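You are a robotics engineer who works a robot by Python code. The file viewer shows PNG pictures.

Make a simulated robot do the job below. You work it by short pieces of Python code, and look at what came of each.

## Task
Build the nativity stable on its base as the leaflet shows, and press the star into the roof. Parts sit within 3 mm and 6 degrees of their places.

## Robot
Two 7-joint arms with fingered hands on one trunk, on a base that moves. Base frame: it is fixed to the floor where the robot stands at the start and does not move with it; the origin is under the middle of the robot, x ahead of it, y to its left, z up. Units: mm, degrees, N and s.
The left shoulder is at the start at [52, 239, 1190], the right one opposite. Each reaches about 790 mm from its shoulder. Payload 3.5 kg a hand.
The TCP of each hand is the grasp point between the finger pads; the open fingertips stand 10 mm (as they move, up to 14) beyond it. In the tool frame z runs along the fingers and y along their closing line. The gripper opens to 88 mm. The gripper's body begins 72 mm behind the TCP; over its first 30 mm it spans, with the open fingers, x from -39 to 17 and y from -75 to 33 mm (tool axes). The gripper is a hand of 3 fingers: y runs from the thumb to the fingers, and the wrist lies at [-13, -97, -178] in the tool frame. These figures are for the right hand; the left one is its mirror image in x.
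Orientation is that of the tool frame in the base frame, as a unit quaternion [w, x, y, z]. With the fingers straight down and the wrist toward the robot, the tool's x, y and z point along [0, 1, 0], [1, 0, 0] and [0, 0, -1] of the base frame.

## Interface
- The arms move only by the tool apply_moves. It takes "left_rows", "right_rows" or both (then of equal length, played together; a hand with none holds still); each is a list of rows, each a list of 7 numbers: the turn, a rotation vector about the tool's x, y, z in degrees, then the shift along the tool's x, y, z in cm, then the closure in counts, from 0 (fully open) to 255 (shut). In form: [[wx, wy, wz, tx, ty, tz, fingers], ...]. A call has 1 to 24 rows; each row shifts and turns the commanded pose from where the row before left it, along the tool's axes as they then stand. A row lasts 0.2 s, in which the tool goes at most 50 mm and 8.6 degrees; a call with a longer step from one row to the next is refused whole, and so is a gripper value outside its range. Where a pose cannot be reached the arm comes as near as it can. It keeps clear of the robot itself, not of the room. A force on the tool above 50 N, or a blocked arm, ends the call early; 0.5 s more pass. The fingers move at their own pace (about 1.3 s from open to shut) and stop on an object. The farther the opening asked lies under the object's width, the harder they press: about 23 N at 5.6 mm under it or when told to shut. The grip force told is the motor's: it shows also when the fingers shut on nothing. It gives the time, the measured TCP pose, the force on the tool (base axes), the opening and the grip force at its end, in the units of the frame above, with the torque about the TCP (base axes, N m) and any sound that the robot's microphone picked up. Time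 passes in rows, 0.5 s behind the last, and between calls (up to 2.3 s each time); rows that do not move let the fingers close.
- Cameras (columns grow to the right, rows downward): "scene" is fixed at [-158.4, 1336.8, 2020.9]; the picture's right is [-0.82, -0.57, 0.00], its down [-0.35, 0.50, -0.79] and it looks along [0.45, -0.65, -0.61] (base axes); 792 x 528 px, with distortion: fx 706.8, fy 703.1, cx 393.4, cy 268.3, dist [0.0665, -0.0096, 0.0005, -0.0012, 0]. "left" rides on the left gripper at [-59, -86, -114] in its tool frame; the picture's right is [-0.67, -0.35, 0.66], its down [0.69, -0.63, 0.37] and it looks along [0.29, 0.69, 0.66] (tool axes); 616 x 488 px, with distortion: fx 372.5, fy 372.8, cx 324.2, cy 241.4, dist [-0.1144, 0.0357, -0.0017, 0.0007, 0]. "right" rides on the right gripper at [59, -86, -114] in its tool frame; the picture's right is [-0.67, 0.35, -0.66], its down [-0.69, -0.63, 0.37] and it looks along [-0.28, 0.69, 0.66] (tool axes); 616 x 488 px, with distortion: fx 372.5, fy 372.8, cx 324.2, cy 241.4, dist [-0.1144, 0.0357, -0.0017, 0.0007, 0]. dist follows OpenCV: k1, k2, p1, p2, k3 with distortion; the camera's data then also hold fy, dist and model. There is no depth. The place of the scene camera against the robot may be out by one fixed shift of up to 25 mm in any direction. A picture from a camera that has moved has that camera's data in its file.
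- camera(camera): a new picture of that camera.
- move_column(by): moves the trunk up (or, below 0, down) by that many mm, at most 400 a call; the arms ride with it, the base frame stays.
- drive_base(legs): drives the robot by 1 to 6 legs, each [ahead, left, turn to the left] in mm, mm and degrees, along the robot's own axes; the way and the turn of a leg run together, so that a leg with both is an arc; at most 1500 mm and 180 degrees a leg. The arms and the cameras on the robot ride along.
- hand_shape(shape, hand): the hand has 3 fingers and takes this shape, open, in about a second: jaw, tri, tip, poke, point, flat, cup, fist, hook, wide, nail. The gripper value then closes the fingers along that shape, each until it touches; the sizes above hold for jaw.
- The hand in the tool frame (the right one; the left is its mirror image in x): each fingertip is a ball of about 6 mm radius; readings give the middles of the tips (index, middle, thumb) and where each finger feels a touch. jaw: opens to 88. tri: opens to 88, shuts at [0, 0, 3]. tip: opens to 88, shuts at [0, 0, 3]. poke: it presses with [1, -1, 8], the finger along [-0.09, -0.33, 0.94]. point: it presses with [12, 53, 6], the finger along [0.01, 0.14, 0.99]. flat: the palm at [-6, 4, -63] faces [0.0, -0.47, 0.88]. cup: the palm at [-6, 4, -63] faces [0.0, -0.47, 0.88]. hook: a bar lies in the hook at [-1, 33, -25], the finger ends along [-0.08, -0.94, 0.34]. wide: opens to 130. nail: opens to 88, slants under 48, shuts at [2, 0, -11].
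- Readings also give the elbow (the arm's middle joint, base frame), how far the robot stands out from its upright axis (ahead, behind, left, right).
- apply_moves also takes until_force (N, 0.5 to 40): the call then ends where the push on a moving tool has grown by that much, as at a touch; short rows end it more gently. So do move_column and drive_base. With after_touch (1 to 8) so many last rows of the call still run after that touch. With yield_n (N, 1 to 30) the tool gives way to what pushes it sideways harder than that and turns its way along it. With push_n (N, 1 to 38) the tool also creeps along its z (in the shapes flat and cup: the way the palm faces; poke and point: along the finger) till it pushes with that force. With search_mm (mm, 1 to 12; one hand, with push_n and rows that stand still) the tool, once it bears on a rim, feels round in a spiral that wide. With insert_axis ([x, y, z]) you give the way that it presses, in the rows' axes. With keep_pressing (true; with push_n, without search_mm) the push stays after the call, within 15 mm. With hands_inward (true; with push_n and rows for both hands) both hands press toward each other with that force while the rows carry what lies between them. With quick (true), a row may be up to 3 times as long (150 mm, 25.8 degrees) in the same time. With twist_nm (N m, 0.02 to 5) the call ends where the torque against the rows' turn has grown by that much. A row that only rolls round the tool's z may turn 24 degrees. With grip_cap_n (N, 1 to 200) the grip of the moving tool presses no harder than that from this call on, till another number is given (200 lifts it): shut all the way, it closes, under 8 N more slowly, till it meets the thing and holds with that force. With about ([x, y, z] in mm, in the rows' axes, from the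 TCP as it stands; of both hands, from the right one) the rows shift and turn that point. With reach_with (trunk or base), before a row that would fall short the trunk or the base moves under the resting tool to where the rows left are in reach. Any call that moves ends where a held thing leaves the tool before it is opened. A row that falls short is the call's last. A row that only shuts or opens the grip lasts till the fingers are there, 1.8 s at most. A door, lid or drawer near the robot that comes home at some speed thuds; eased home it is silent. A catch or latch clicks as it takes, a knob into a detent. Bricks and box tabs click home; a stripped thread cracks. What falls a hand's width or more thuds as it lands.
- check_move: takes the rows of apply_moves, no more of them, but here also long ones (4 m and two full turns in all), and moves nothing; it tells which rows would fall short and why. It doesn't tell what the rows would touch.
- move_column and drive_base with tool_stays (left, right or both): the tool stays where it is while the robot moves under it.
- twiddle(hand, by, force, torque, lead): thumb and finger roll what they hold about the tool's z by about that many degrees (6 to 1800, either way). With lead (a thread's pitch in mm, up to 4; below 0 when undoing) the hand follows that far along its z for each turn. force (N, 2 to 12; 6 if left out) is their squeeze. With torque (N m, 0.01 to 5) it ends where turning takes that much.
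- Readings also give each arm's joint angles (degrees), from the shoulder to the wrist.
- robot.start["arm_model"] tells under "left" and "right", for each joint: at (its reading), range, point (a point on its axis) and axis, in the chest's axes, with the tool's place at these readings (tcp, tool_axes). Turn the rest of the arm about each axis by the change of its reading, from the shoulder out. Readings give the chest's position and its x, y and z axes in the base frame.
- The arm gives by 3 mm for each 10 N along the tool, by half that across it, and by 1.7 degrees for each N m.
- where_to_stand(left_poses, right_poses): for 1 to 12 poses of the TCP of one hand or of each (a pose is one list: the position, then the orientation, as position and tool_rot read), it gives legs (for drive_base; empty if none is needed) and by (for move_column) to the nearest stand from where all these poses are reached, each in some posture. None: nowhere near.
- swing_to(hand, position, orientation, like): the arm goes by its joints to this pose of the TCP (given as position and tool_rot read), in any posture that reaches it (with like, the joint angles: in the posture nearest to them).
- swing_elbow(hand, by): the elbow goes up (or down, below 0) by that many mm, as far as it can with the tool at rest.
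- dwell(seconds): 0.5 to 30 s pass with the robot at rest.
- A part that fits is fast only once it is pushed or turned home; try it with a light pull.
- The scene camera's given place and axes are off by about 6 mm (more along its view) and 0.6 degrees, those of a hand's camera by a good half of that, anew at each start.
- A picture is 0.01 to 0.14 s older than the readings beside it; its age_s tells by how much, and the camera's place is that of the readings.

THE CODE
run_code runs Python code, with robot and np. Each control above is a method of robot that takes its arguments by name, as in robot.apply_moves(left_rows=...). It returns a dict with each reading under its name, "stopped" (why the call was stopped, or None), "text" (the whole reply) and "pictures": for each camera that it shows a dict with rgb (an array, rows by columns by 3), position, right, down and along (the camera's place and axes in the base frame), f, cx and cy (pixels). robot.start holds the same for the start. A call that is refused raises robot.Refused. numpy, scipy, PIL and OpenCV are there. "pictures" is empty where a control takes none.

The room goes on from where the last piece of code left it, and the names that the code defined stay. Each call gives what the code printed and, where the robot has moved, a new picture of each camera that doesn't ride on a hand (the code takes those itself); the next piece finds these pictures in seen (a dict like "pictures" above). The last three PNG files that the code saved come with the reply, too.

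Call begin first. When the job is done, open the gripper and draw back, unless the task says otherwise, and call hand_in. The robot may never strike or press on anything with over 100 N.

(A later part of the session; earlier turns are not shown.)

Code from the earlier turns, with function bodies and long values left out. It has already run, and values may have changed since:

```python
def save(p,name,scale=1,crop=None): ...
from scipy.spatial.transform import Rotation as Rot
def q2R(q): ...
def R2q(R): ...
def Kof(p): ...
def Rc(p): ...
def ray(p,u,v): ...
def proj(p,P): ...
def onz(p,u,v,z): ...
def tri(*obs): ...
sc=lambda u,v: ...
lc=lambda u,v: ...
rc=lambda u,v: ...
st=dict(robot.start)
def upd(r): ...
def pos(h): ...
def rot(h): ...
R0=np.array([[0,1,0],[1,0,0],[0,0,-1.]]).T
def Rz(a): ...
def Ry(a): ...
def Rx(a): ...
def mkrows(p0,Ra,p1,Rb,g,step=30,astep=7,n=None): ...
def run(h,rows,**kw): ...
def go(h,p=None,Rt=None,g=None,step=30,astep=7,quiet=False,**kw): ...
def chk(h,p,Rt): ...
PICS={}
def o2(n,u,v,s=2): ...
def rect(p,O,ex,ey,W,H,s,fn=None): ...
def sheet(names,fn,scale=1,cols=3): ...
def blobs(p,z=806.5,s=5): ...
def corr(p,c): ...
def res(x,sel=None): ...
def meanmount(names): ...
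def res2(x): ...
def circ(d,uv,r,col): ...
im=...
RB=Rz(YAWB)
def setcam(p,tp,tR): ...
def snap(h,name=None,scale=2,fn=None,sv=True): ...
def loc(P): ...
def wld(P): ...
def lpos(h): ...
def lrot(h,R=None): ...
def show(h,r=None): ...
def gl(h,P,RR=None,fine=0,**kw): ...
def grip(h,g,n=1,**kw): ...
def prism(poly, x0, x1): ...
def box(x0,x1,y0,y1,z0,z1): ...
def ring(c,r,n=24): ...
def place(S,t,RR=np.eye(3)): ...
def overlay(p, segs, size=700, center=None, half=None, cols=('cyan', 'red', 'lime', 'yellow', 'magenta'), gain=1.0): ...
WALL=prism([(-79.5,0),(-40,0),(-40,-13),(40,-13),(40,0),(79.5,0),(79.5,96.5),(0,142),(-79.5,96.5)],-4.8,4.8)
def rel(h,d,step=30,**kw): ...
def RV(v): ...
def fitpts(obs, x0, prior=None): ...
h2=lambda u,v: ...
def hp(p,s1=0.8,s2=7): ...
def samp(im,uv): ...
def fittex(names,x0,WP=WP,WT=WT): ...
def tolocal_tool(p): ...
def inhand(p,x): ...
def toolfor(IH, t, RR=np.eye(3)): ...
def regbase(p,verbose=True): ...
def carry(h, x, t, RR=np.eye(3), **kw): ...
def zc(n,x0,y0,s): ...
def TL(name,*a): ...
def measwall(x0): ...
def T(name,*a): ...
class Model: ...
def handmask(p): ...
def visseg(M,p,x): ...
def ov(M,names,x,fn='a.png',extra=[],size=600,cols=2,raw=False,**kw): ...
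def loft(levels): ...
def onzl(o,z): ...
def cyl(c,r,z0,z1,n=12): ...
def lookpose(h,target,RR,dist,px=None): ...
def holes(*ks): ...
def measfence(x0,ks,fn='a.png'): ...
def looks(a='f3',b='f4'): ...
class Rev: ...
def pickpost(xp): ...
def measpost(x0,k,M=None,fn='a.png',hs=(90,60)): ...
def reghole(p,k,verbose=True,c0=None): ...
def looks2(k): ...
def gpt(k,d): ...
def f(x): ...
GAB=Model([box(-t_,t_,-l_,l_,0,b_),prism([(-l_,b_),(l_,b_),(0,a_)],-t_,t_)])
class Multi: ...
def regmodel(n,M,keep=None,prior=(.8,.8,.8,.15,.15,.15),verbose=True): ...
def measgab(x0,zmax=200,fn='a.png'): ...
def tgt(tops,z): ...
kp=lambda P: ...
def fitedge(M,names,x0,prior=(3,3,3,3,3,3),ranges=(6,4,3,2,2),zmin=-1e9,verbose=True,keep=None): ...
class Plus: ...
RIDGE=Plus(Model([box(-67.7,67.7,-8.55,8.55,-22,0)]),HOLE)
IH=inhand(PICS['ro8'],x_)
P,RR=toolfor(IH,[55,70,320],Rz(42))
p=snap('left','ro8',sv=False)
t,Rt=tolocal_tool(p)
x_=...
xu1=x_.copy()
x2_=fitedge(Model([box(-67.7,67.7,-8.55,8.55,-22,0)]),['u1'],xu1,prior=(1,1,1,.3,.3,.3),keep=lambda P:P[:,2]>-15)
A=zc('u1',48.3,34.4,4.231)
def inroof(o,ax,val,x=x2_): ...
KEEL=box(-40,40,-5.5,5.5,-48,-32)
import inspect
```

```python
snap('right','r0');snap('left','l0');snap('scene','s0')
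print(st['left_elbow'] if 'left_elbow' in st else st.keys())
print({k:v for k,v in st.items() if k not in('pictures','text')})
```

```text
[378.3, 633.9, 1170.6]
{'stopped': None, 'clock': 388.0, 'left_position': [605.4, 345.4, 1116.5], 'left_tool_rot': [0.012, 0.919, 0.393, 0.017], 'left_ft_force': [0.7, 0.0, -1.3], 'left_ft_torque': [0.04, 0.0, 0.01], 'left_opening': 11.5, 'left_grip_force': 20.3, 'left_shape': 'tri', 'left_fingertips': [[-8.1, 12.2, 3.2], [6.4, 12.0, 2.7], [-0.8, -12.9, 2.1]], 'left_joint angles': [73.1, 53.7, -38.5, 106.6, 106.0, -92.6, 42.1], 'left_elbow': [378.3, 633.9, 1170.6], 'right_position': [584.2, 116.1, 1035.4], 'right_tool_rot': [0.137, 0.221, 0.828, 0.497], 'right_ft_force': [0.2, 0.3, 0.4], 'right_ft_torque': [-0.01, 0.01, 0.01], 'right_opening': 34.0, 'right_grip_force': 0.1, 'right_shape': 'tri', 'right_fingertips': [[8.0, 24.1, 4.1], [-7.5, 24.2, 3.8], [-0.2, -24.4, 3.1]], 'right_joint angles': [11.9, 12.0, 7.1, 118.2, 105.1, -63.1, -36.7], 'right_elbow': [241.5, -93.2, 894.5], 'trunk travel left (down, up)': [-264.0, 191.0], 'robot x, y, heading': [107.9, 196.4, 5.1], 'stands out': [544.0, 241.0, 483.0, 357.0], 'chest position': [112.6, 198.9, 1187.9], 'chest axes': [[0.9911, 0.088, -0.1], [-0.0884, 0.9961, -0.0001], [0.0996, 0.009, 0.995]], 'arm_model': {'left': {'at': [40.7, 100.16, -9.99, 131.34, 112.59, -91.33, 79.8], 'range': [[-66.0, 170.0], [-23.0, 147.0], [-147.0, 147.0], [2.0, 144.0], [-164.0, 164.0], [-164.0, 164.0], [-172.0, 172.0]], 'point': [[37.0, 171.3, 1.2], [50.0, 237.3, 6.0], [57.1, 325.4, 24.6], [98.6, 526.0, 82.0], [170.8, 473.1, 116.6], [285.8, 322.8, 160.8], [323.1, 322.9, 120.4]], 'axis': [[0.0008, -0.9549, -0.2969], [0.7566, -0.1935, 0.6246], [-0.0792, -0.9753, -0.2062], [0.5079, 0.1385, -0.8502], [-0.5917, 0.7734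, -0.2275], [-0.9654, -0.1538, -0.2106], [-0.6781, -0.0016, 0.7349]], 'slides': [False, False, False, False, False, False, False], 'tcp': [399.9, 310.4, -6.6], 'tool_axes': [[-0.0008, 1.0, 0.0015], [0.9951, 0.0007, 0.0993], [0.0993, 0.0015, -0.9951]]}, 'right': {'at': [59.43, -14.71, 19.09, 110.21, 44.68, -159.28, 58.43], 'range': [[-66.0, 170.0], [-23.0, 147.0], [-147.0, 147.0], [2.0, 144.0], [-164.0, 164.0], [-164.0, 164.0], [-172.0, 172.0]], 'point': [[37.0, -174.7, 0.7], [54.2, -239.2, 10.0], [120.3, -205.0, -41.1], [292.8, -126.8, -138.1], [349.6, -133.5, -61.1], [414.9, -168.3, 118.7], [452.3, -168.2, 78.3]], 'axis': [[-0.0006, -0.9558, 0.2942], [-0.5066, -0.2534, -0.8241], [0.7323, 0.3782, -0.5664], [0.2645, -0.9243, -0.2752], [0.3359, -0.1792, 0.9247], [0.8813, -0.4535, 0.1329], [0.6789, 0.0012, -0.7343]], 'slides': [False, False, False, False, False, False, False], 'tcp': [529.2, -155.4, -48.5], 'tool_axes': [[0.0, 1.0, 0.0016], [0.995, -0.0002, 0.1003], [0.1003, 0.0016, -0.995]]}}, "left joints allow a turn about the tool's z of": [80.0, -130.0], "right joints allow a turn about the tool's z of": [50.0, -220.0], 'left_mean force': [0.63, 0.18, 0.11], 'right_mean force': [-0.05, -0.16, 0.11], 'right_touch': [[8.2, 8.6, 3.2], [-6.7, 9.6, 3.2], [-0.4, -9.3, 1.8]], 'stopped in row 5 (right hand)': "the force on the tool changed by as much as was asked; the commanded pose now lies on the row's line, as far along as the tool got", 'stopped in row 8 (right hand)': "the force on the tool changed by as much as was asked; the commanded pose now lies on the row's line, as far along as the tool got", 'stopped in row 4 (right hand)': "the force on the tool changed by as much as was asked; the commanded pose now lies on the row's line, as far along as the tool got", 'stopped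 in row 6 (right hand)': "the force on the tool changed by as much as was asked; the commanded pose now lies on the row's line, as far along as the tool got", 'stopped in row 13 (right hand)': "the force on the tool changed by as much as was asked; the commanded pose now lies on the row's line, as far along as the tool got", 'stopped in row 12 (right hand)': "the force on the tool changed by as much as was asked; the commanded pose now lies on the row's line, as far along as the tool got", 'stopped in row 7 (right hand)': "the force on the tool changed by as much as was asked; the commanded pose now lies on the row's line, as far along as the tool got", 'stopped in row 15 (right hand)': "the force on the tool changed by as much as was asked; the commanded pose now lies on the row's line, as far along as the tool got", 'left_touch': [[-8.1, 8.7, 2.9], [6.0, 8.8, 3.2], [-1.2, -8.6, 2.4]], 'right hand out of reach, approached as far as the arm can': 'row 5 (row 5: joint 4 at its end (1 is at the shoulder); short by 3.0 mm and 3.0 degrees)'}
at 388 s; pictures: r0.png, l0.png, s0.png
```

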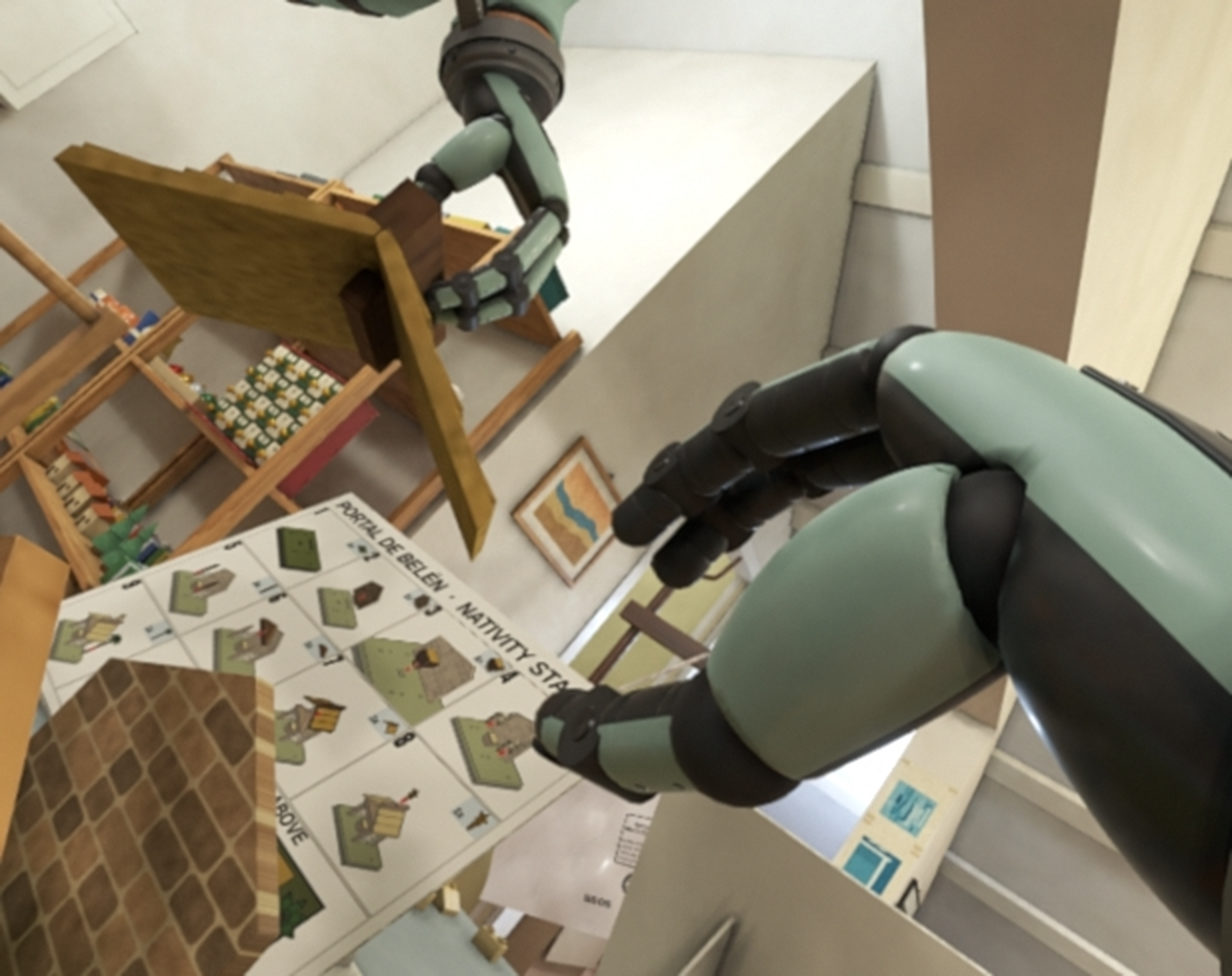

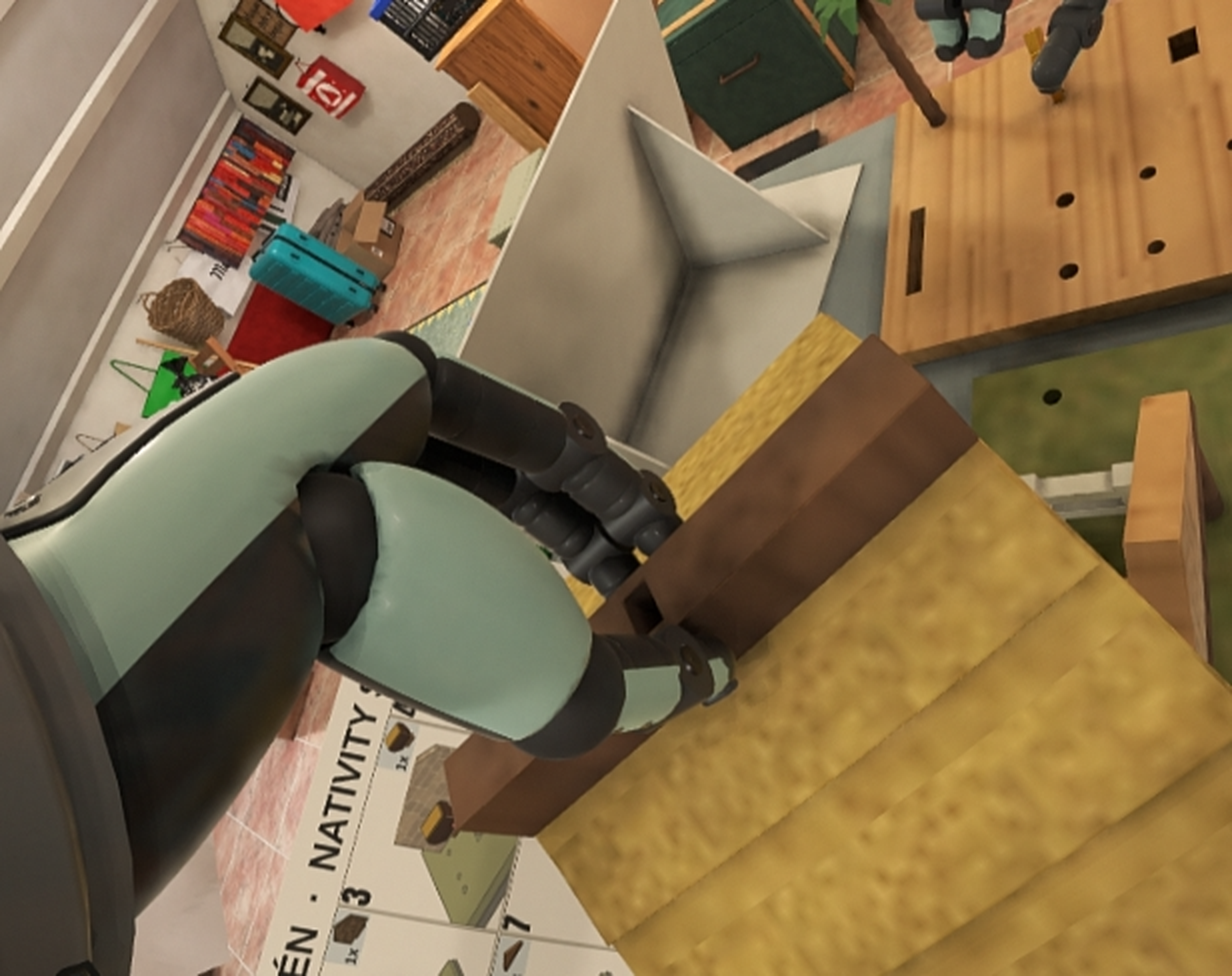

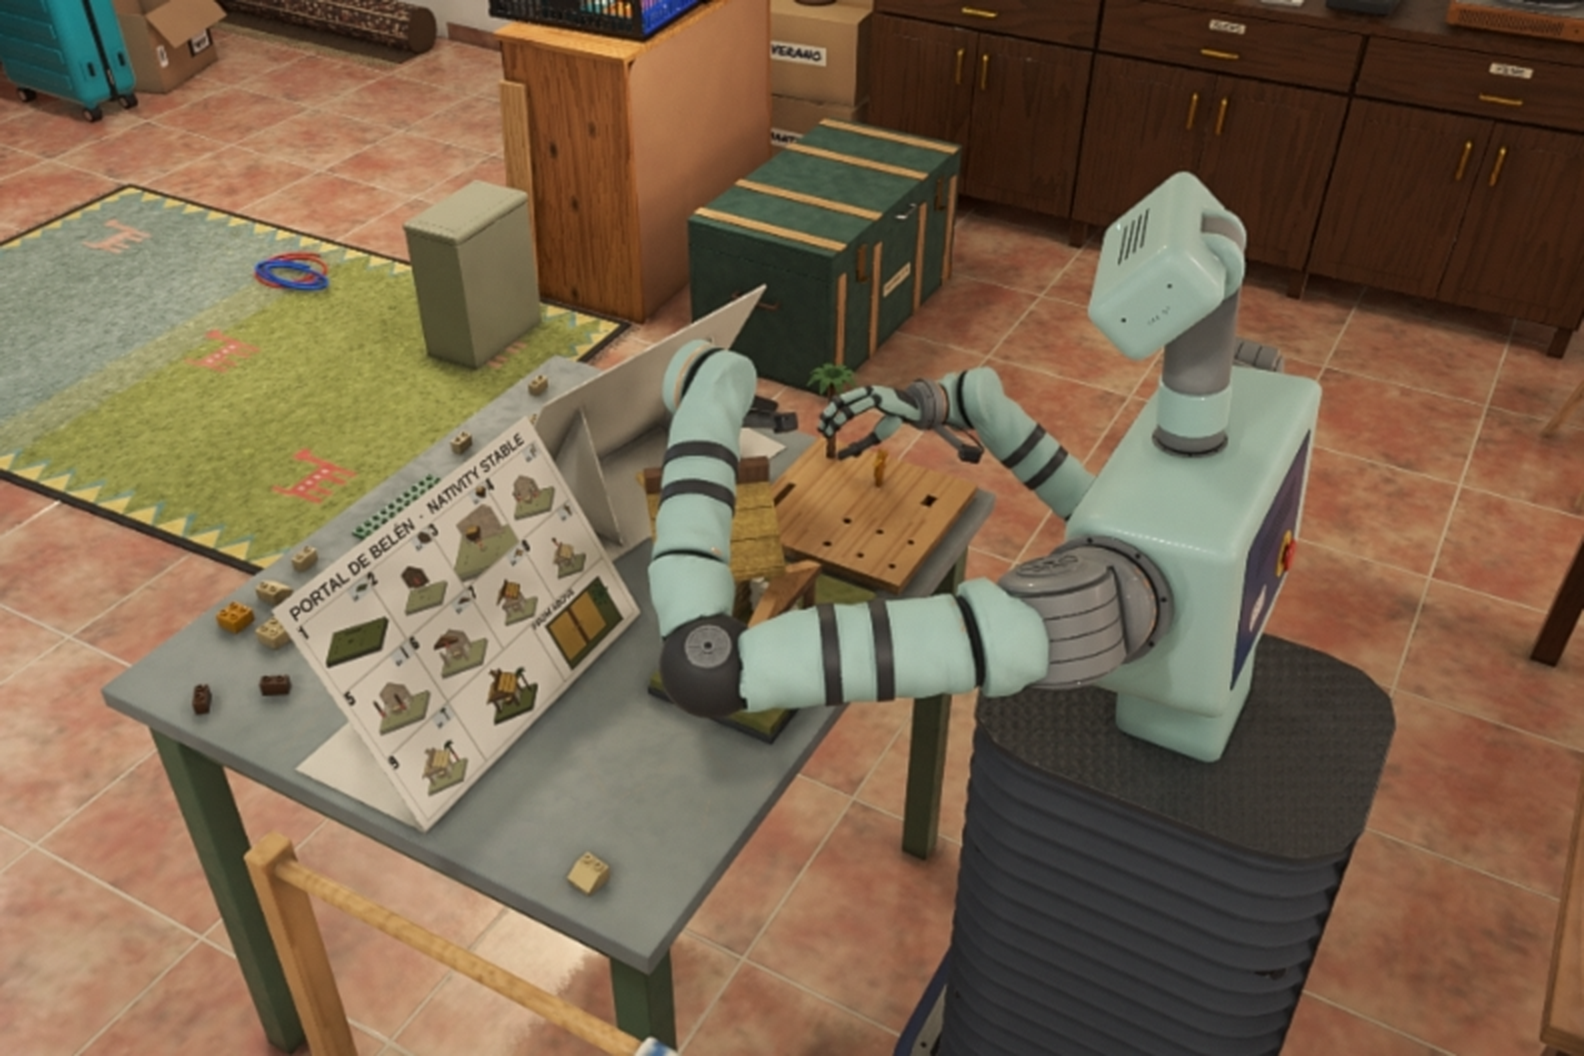

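```python
RRr=Rz(55)@Ry(-62)
p=PICS['r0'];print('cam',loc(p['position']),RB.T@p['along'])
for RRc in (Rz(55)@Ry(-62),Rz(45)@Ry(-55),Rz(35)@Ry(-55)):
  for d in (260,300):
    P=lookpose('right',[48,0,140],RRc,d,px=(150,230))
    chk('right',wld(P),RB@RRc@R0)
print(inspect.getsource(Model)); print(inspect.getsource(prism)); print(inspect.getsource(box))
print(RIDGE.P.min(0),RIDGE.P.max(0),GAB.P.min(0),GAB.P.max(0),WALL.P.min(0),WALL.P.max(0))
```

```text
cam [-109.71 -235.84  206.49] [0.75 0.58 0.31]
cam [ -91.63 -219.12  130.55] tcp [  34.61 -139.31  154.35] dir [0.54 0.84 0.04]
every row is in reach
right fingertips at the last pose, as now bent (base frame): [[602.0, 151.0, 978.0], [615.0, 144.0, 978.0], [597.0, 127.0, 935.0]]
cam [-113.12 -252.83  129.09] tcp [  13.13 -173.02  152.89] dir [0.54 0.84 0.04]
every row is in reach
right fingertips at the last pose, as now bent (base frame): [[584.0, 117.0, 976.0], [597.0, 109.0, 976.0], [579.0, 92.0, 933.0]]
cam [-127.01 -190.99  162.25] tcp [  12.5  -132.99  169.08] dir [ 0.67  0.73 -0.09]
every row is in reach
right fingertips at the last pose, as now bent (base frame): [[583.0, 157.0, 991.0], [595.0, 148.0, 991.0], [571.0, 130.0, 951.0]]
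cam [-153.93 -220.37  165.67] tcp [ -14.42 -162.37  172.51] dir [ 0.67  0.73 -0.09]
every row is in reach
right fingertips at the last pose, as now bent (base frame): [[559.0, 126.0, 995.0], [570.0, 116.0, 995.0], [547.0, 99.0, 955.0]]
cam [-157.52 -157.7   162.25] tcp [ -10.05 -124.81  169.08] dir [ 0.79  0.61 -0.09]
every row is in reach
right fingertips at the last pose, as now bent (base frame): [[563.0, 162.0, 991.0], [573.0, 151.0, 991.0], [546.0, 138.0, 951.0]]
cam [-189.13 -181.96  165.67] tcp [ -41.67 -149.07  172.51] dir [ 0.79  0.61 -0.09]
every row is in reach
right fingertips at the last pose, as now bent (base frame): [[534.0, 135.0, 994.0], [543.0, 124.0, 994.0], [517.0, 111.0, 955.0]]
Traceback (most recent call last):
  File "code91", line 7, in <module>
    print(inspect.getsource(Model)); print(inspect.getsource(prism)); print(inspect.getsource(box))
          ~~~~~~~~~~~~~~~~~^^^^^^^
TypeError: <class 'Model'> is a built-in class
at 388 s; pictures: scene
```

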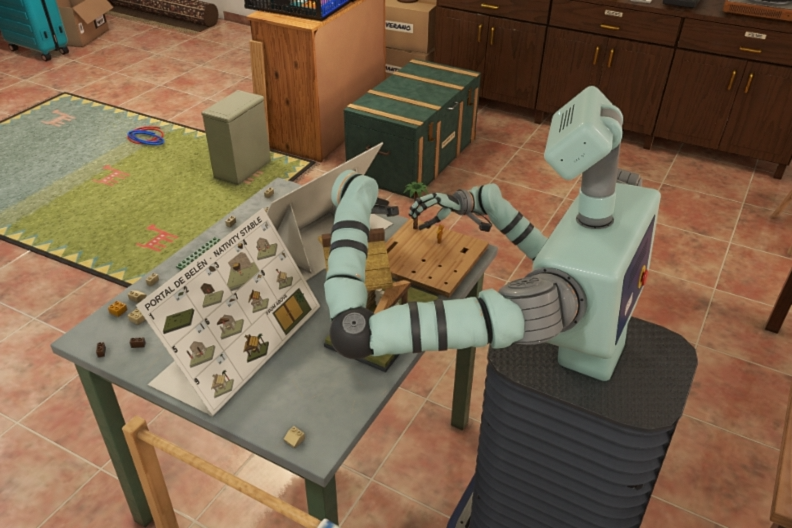

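```python
gl('right',[5,-188,165],RRr,step=20)
print(loc(np.array(st['right_elbow'])))
p=snap('left','ro8',sv=False); t,Rt=tolocal_tool(p)
x_=fitedge(RIDGE,['ro8'],np.r_[t+Rt@IH[0],np.degrees(Rot.from_matrix(Rt@IH[1]).as_rotvec())],prior=(2,2,1,3,3,3),ranges=(12,8,5,3,2))
print('old',IH[0]);IH=inhand(p,x_);print('new',IH[0])
ov(RIDGE,['ro8'],x_,raw=True)
snap('right','r1')
P,RR=toolfor(IH,[49.9,0,270]);print(P,np.degrees(Rot.from_matrix(RR).as_rotvec()))
chk('left',wld(P),RB@RR@R0)
```

```text
t389.3 right L [   5.25 -187.21  164.85] rot [ 29.79 -57.27  48.97] F [-0.7 -0.   0.2] T [ 0.03 -0.02  0.01] open 34.0 grip 0.0 stop None
    {'left_touch': [[-8.2, 9.1, 3.1], [8.3, 7.7, 4.8], [-0.6, -8.4, 1.9]]}
[-379.87 -350.79   87.65]
edge [ 55.73  71.49 320.9    0.01   0.46  42.36] n [173] mad 0.29
old [-1.73 -1.62 -8.86]
new [-0.68 -1.46 -8.96]
[ 50.81  -1.82 261.13] [ -0.43  -3.05 -91.08]
every row is in reach
left fingertips at the last pose, as now bent (base frame): [[599.0, 261.0, 1062.0], [615.0, 262.0, 1061.0], [604.0, 286.0, 1062.0]]
at 389 s; pictures: scene, a.png, r1.png
```

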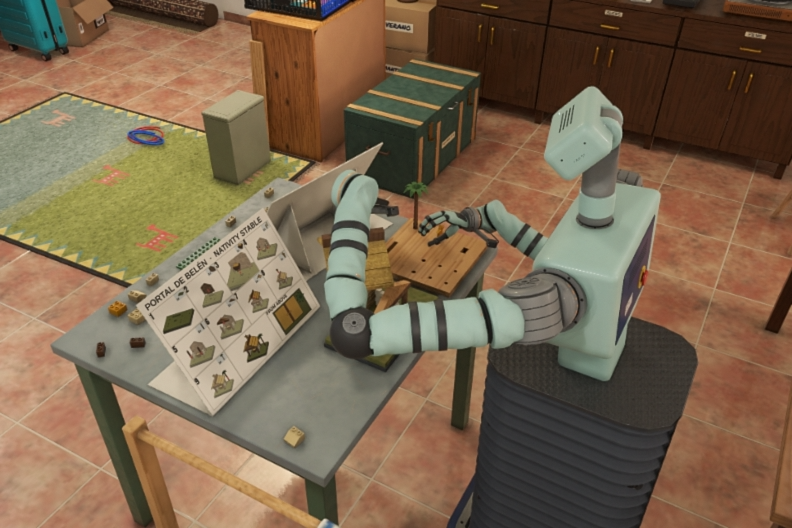

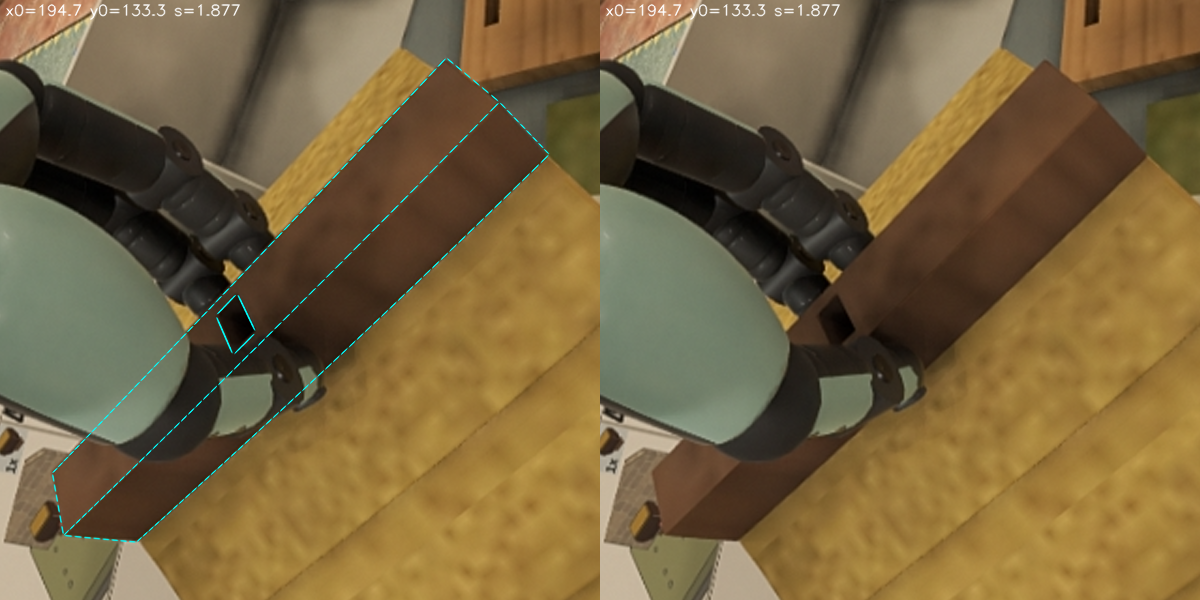

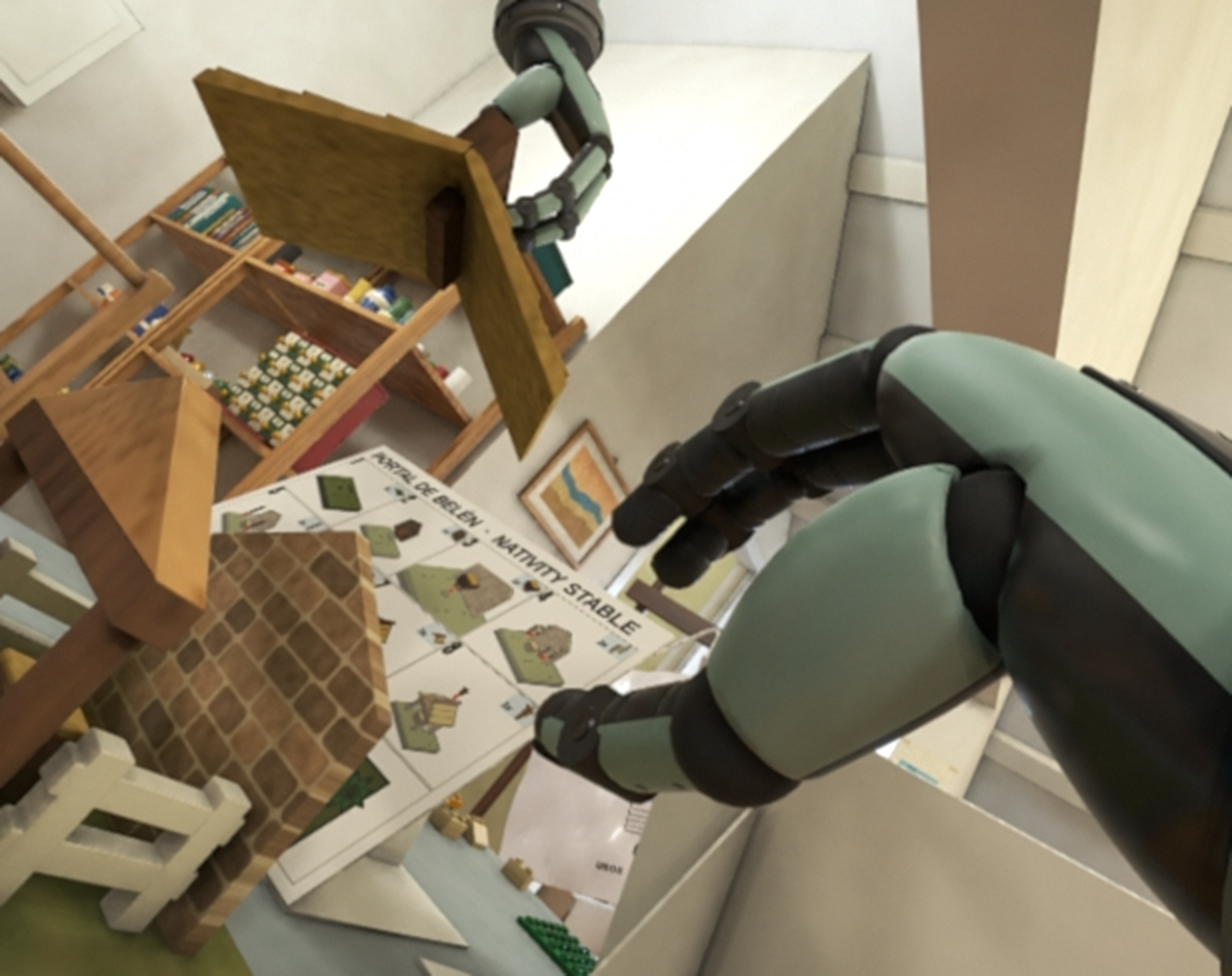

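```python
P,RR=toolfor(IH,[49.9,0,290])
gl('left',P,RR,step=12,astep=5,fine=1)
def measroof(name='ro9',ranges=(8,5,3,2)):
    global IH
    p=snap('left',name,sv=False); t,Rt=tolocal_tool(p)
    x_=fitedge(RIDGE,[name],np.r_[t+Rt@IH[0],np.degrees(Rot.from_matrix(Rt@IH[1]).as_rotvec())],prior=(2,2,1,3,3,3),ranges=ranges)
    IH=inhand(p,x_);return x_
xr=measroof()
save(PICS['ro9'],'ro9.png',2)
snap('right','r2')
```

```text
t392.1 left L [ 50.87  -0.59 280.95] rot [ -0.3   -2.7  -91.57] F [ 0.2  0.5 -0.4] T [-0.   -0.03  0.01] open 10.8 grip 19.7 stop None
    {'left_touch': [[-8.5, 8.1, 3.1], [7.4, 9.1, 3.6], [-0.6, -8.8, 1.7]]}
edge [ 49.85  -0.2  289.52   1.3    0.91  -1.72] n [177] mad 0.26
at 392 s; pictures: scene, ro9.png, r2.png
```

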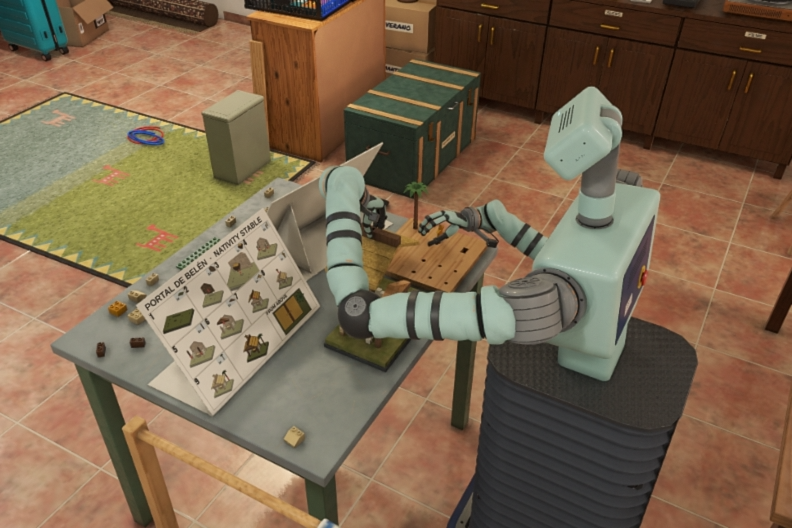

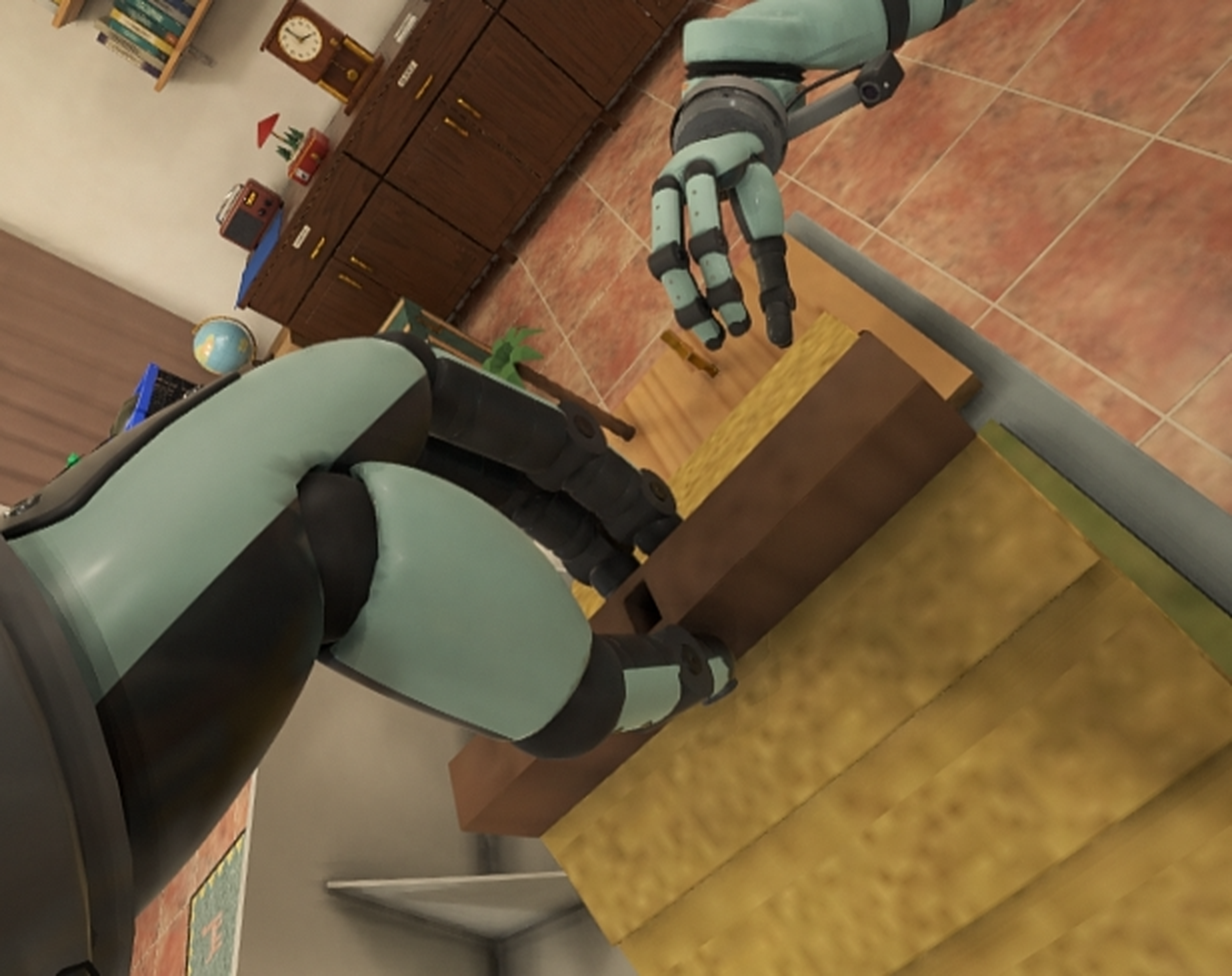

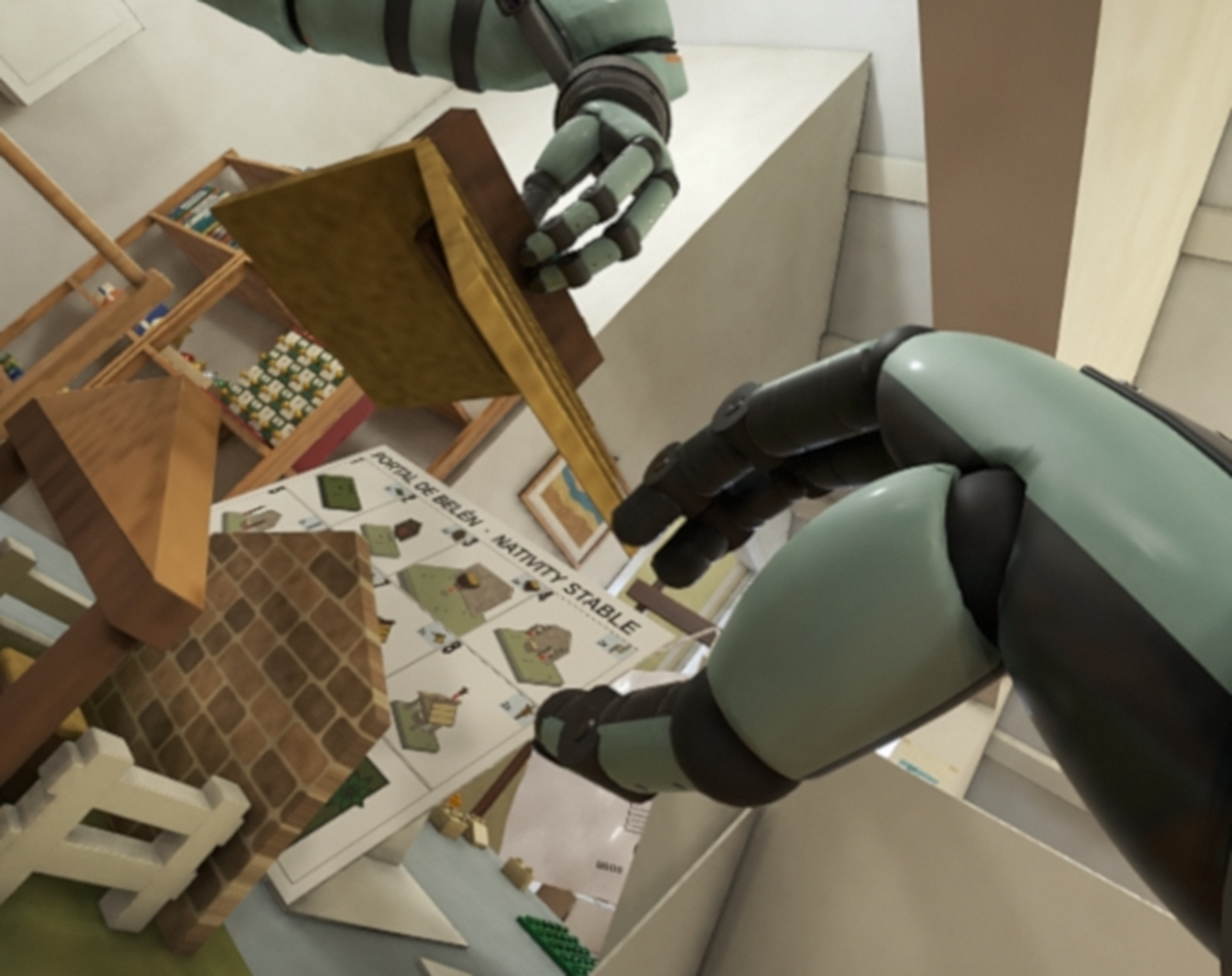

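```python
print(RIDGE.P.min(0),RIDGE.P.max(0),GAB.P.min(0),GAB.P.max(0),WALL.P.min(0),WALL.P.max(0))
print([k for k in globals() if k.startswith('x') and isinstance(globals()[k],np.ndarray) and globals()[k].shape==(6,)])
xg_=fitedge(GAB,['r2'],[0,0,86.3,0,0,0],prior=(2,2,2,.5,.5,.5))
xr2=fitedge(RIDGE,['r2'],xr,prior=(2,2,2,2,2,2))
xr3=fitedge(RIDGE,['r2','ro9'],xr,prior=(2,2,2,2,2,2))
im=overlay('r2',[visseg(GAB,'r2',np.array([0,0,86.3,0,0,0.])),visseg(RIDGE,'r2',xr)],center=(170,210),half=180,size=1100,gain=1.5)
save(im,'a.png')
```

```text
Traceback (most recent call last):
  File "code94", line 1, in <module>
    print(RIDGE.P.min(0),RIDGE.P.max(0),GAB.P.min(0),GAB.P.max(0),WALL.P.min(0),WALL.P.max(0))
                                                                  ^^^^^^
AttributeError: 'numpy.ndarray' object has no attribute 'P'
at 392 s; pictures: none, as the robot has not moved
```

```python
print(RIDGE.P.min(0),RIDGE.P.max(0),GAB.P.min(0),GAB.P.max(0),WALL.shape,WALL.reshape(-1,3).min(0),WALL.reshape(-1,3).max(0))
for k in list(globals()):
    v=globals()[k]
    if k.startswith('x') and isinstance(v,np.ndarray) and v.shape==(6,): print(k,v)
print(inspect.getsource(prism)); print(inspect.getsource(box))
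print(WALL)
```

```text
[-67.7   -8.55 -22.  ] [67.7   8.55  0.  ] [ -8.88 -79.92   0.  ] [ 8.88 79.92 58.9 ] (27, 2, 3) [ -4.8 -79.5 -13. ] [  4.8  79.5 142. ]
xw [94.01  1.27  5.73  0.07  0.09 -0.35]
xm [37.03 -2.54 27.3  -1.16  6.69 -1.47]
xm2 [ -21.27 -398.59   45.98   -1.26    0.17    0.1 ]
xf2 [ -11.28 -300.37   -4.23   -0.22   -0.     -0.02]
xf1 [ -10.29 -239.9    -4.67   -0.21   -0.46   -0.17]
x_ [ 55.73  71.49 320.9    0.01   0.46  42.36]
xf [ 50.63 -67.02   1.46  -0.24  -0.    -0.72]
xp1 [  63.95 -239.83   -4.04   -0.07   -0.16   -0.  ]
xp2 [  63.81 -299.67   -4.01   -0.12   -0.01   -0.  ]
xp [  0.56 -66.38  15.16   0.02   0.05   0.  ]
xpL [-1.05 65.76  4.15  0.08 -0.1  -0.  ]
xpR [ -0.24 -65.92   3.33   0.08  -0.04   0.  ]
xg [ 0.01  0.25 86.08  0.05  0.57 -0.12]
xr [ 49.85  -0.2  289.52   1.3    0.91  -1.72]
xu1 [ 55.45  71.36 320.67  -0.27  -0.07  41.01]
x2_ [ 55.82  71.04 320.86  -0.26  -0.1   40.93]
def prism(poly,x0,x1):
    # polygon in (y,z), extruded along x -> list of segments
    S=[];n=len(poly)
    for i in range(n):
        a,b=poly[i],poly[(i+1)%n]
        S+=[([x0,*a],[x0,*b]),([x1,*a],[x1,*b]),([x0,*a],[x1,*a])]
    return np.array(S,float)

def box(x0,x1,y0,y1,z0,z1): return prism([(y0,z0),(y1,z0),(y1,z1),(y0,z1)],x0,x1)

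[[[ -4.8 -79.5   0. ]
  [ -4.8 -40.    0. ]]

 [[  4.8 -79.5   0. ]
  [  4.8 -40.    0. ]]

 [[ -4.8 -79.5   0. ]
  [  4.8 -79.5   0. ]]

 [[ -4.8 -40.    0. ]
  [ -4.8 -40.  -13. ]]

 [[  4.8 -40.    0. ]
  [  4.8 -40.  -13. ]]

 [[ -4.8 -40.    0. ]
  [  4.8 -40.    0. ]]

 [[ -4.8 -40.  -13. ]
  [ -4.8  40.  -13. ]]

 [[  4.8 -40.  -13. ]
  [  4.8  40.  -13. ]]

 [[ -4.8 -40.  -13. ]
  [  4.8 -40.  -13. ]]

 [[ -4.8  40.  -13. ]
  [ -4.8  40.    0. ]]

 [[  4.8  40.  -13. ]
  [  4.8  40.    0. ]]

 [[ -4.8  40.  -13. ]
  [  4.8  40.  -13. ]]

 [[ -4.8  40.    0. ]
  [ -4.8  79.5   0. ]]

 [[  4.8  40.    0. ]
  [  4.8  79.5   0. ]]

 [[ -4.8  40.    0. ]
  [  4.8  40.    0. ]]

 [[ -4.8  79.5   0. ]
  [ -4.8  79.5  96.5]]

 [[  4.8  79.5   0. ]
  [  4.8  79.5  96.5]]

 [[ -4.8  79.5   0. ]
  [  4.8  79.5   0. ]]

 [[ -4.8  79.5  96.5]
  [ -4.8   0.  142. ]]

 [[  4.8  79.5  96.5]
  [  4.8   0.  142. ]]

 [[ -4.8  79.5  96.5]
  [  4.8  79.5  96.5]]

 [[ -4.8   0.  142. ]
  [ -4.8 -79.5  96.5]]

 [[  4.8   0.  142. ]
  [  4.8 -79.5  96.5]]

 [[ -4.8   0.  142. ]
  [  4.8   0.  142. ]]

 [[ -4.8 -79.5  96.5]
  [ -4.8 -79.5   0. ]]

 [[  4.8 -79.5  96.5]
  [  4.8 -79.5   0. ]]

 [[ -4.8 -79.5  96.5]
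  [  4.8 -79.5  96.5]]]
at 392 s; pictures: none, as the robot has not moved
```

```python
WM=Model([prism([(-79.5,0),(79.5,0),(79.5,98),(0,143.5),(-79.5,98)],-4.8,4.8)])
xW=np.array([95.7,0,1.5,0,0,0.]);xG=np.array([0,0,86.3,0,0,0.])
xg_=fitedge(GAB,['r2'],xG,prior=(2,2,2,.5,.5,.5))
xw_=fitedge(WM,['r2'],xW,prior=(2,2,2,.5,.5,.5),zmin=60)
xr2=fitedge(RIDGE,['r2'],xr,prior=(2,2,2,2,2,2))
xr3=fitedge(RIDGE,['r2','ro9'],xr,prior=(2,2,2,2,2,2))
im=overlay('r2',[visseg(GAB,'r2',xG),visseg(RIDGE,'r2',xr),visseg(WM,'r2',xW)],center=(170,210),half=180,size=1100,gain=1.5)
save(im,'a.png')
```

```text
edge [-0.93 -1.03 86.78  0.03  0.37 -0.17] n [315] mad 0.27
edge [95.82  0.28  1.76 -0.12 -0.03  0.  ] n [141] mad 0.26
edge [ 52.84  -0.   289.63   3.02   0.33  -2.11] n [169] mad 0.3
edge [ 49.92  -0.64 289.08   1.88   0.38  -1.39] n [157, 177] mad 0.45
at 392 s; pictures: a.png
```

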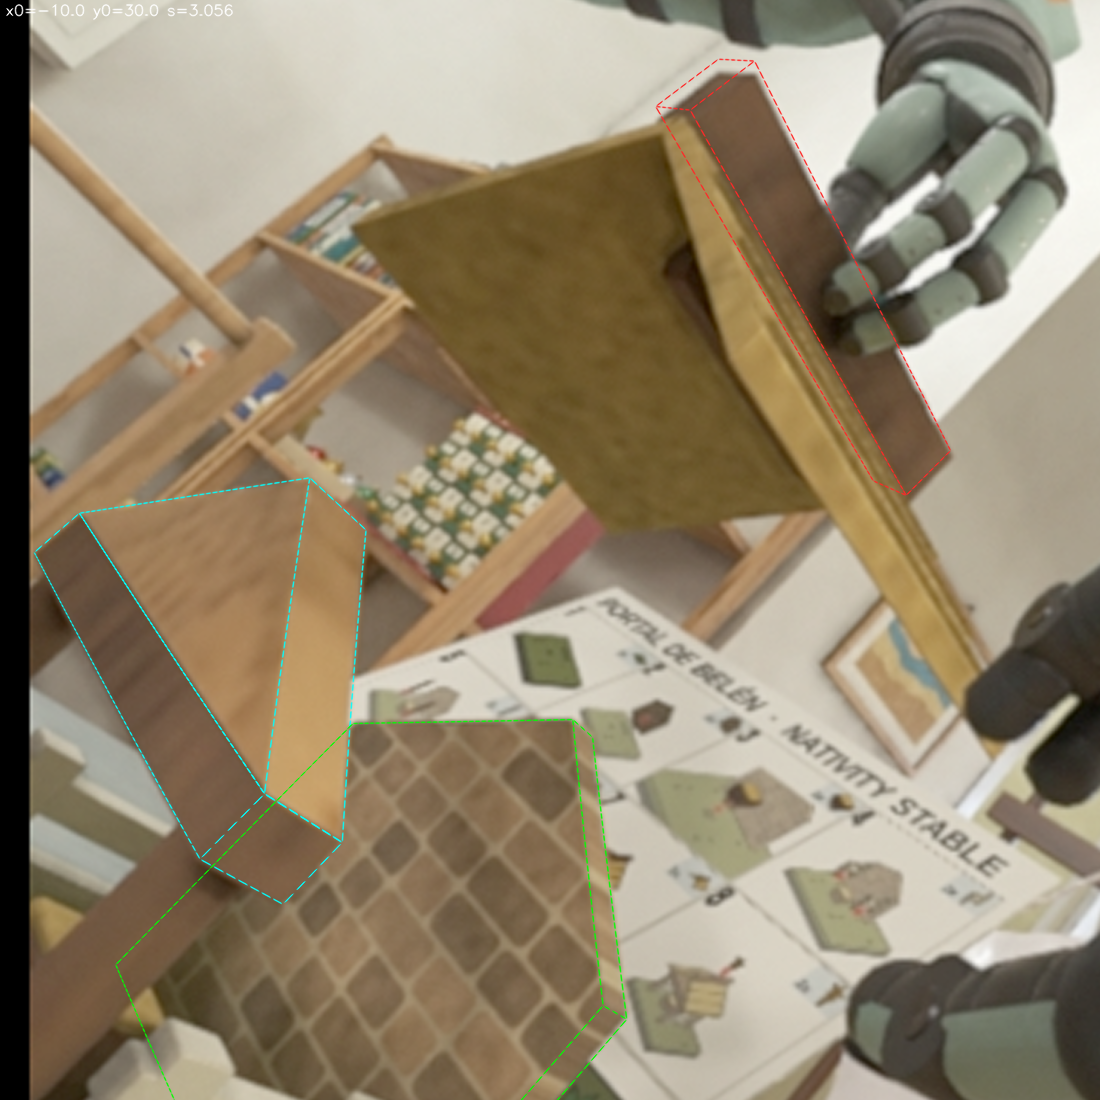

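```python
xr=np.array([50.5,-0.5,289.2,1.7,0.5,-1.6])
carry('left',xr,[49.9,0,218],step=8,astep=3,until_force=4)
xr=measroof('ro10')
snap('right','r3')
xg_=fitedge(GAB,['r3'],xG,prior=(2,2,2,.5,.5,.5),keep=lambda P:P[:,2]<30)
xr2=fitedge(RIDGE,['r3'],xr,prior=(2,2,2,2,2,2))
xr3=fitedge(RIDGE,['r3','ro10'],xr,prior=(2,2,2,2,2,2))
im=overlay('r3',[visseg(GAB,'r3',xG),visseg(RIDGE,'r3',xr),visseg(WM,'r3',xW)],center=(150,250),half=160,size=1100,gain=1.5)
save(im,'a.png')
```

```text
t395.4 left L [ 49.9   -1.4  209.85] rot [ -1.1   -4.64 -89.93] F [ 0.7  0.1 -2.2] T [-0.01  0.    0.  ] open 10.8 grip 19.4 stop None
    {'left_touch': [[-8.1, 9.4, 2.7], [7.7, 8.9, 4.4], [-0.9, -9.2, 2.0]]}
edge [ 49.54   0.69 218.53  -0.39   0.16  -0.06] n [180] mad 0.27
edge [-0.48 -1.4  86.65 -0.08  0.53 -0.34] n [249] mad 0.27
edge [ 52.19  -0.13 218.59   8.76  -0.27  -0.04] n [172] mad 0.55
edge [ 50.78  -0.95 216.53   0.3   -0.49   0.49] n [145, 167] mad 0.27
at 395 s; pictures: scene, r3.png, a.png
```

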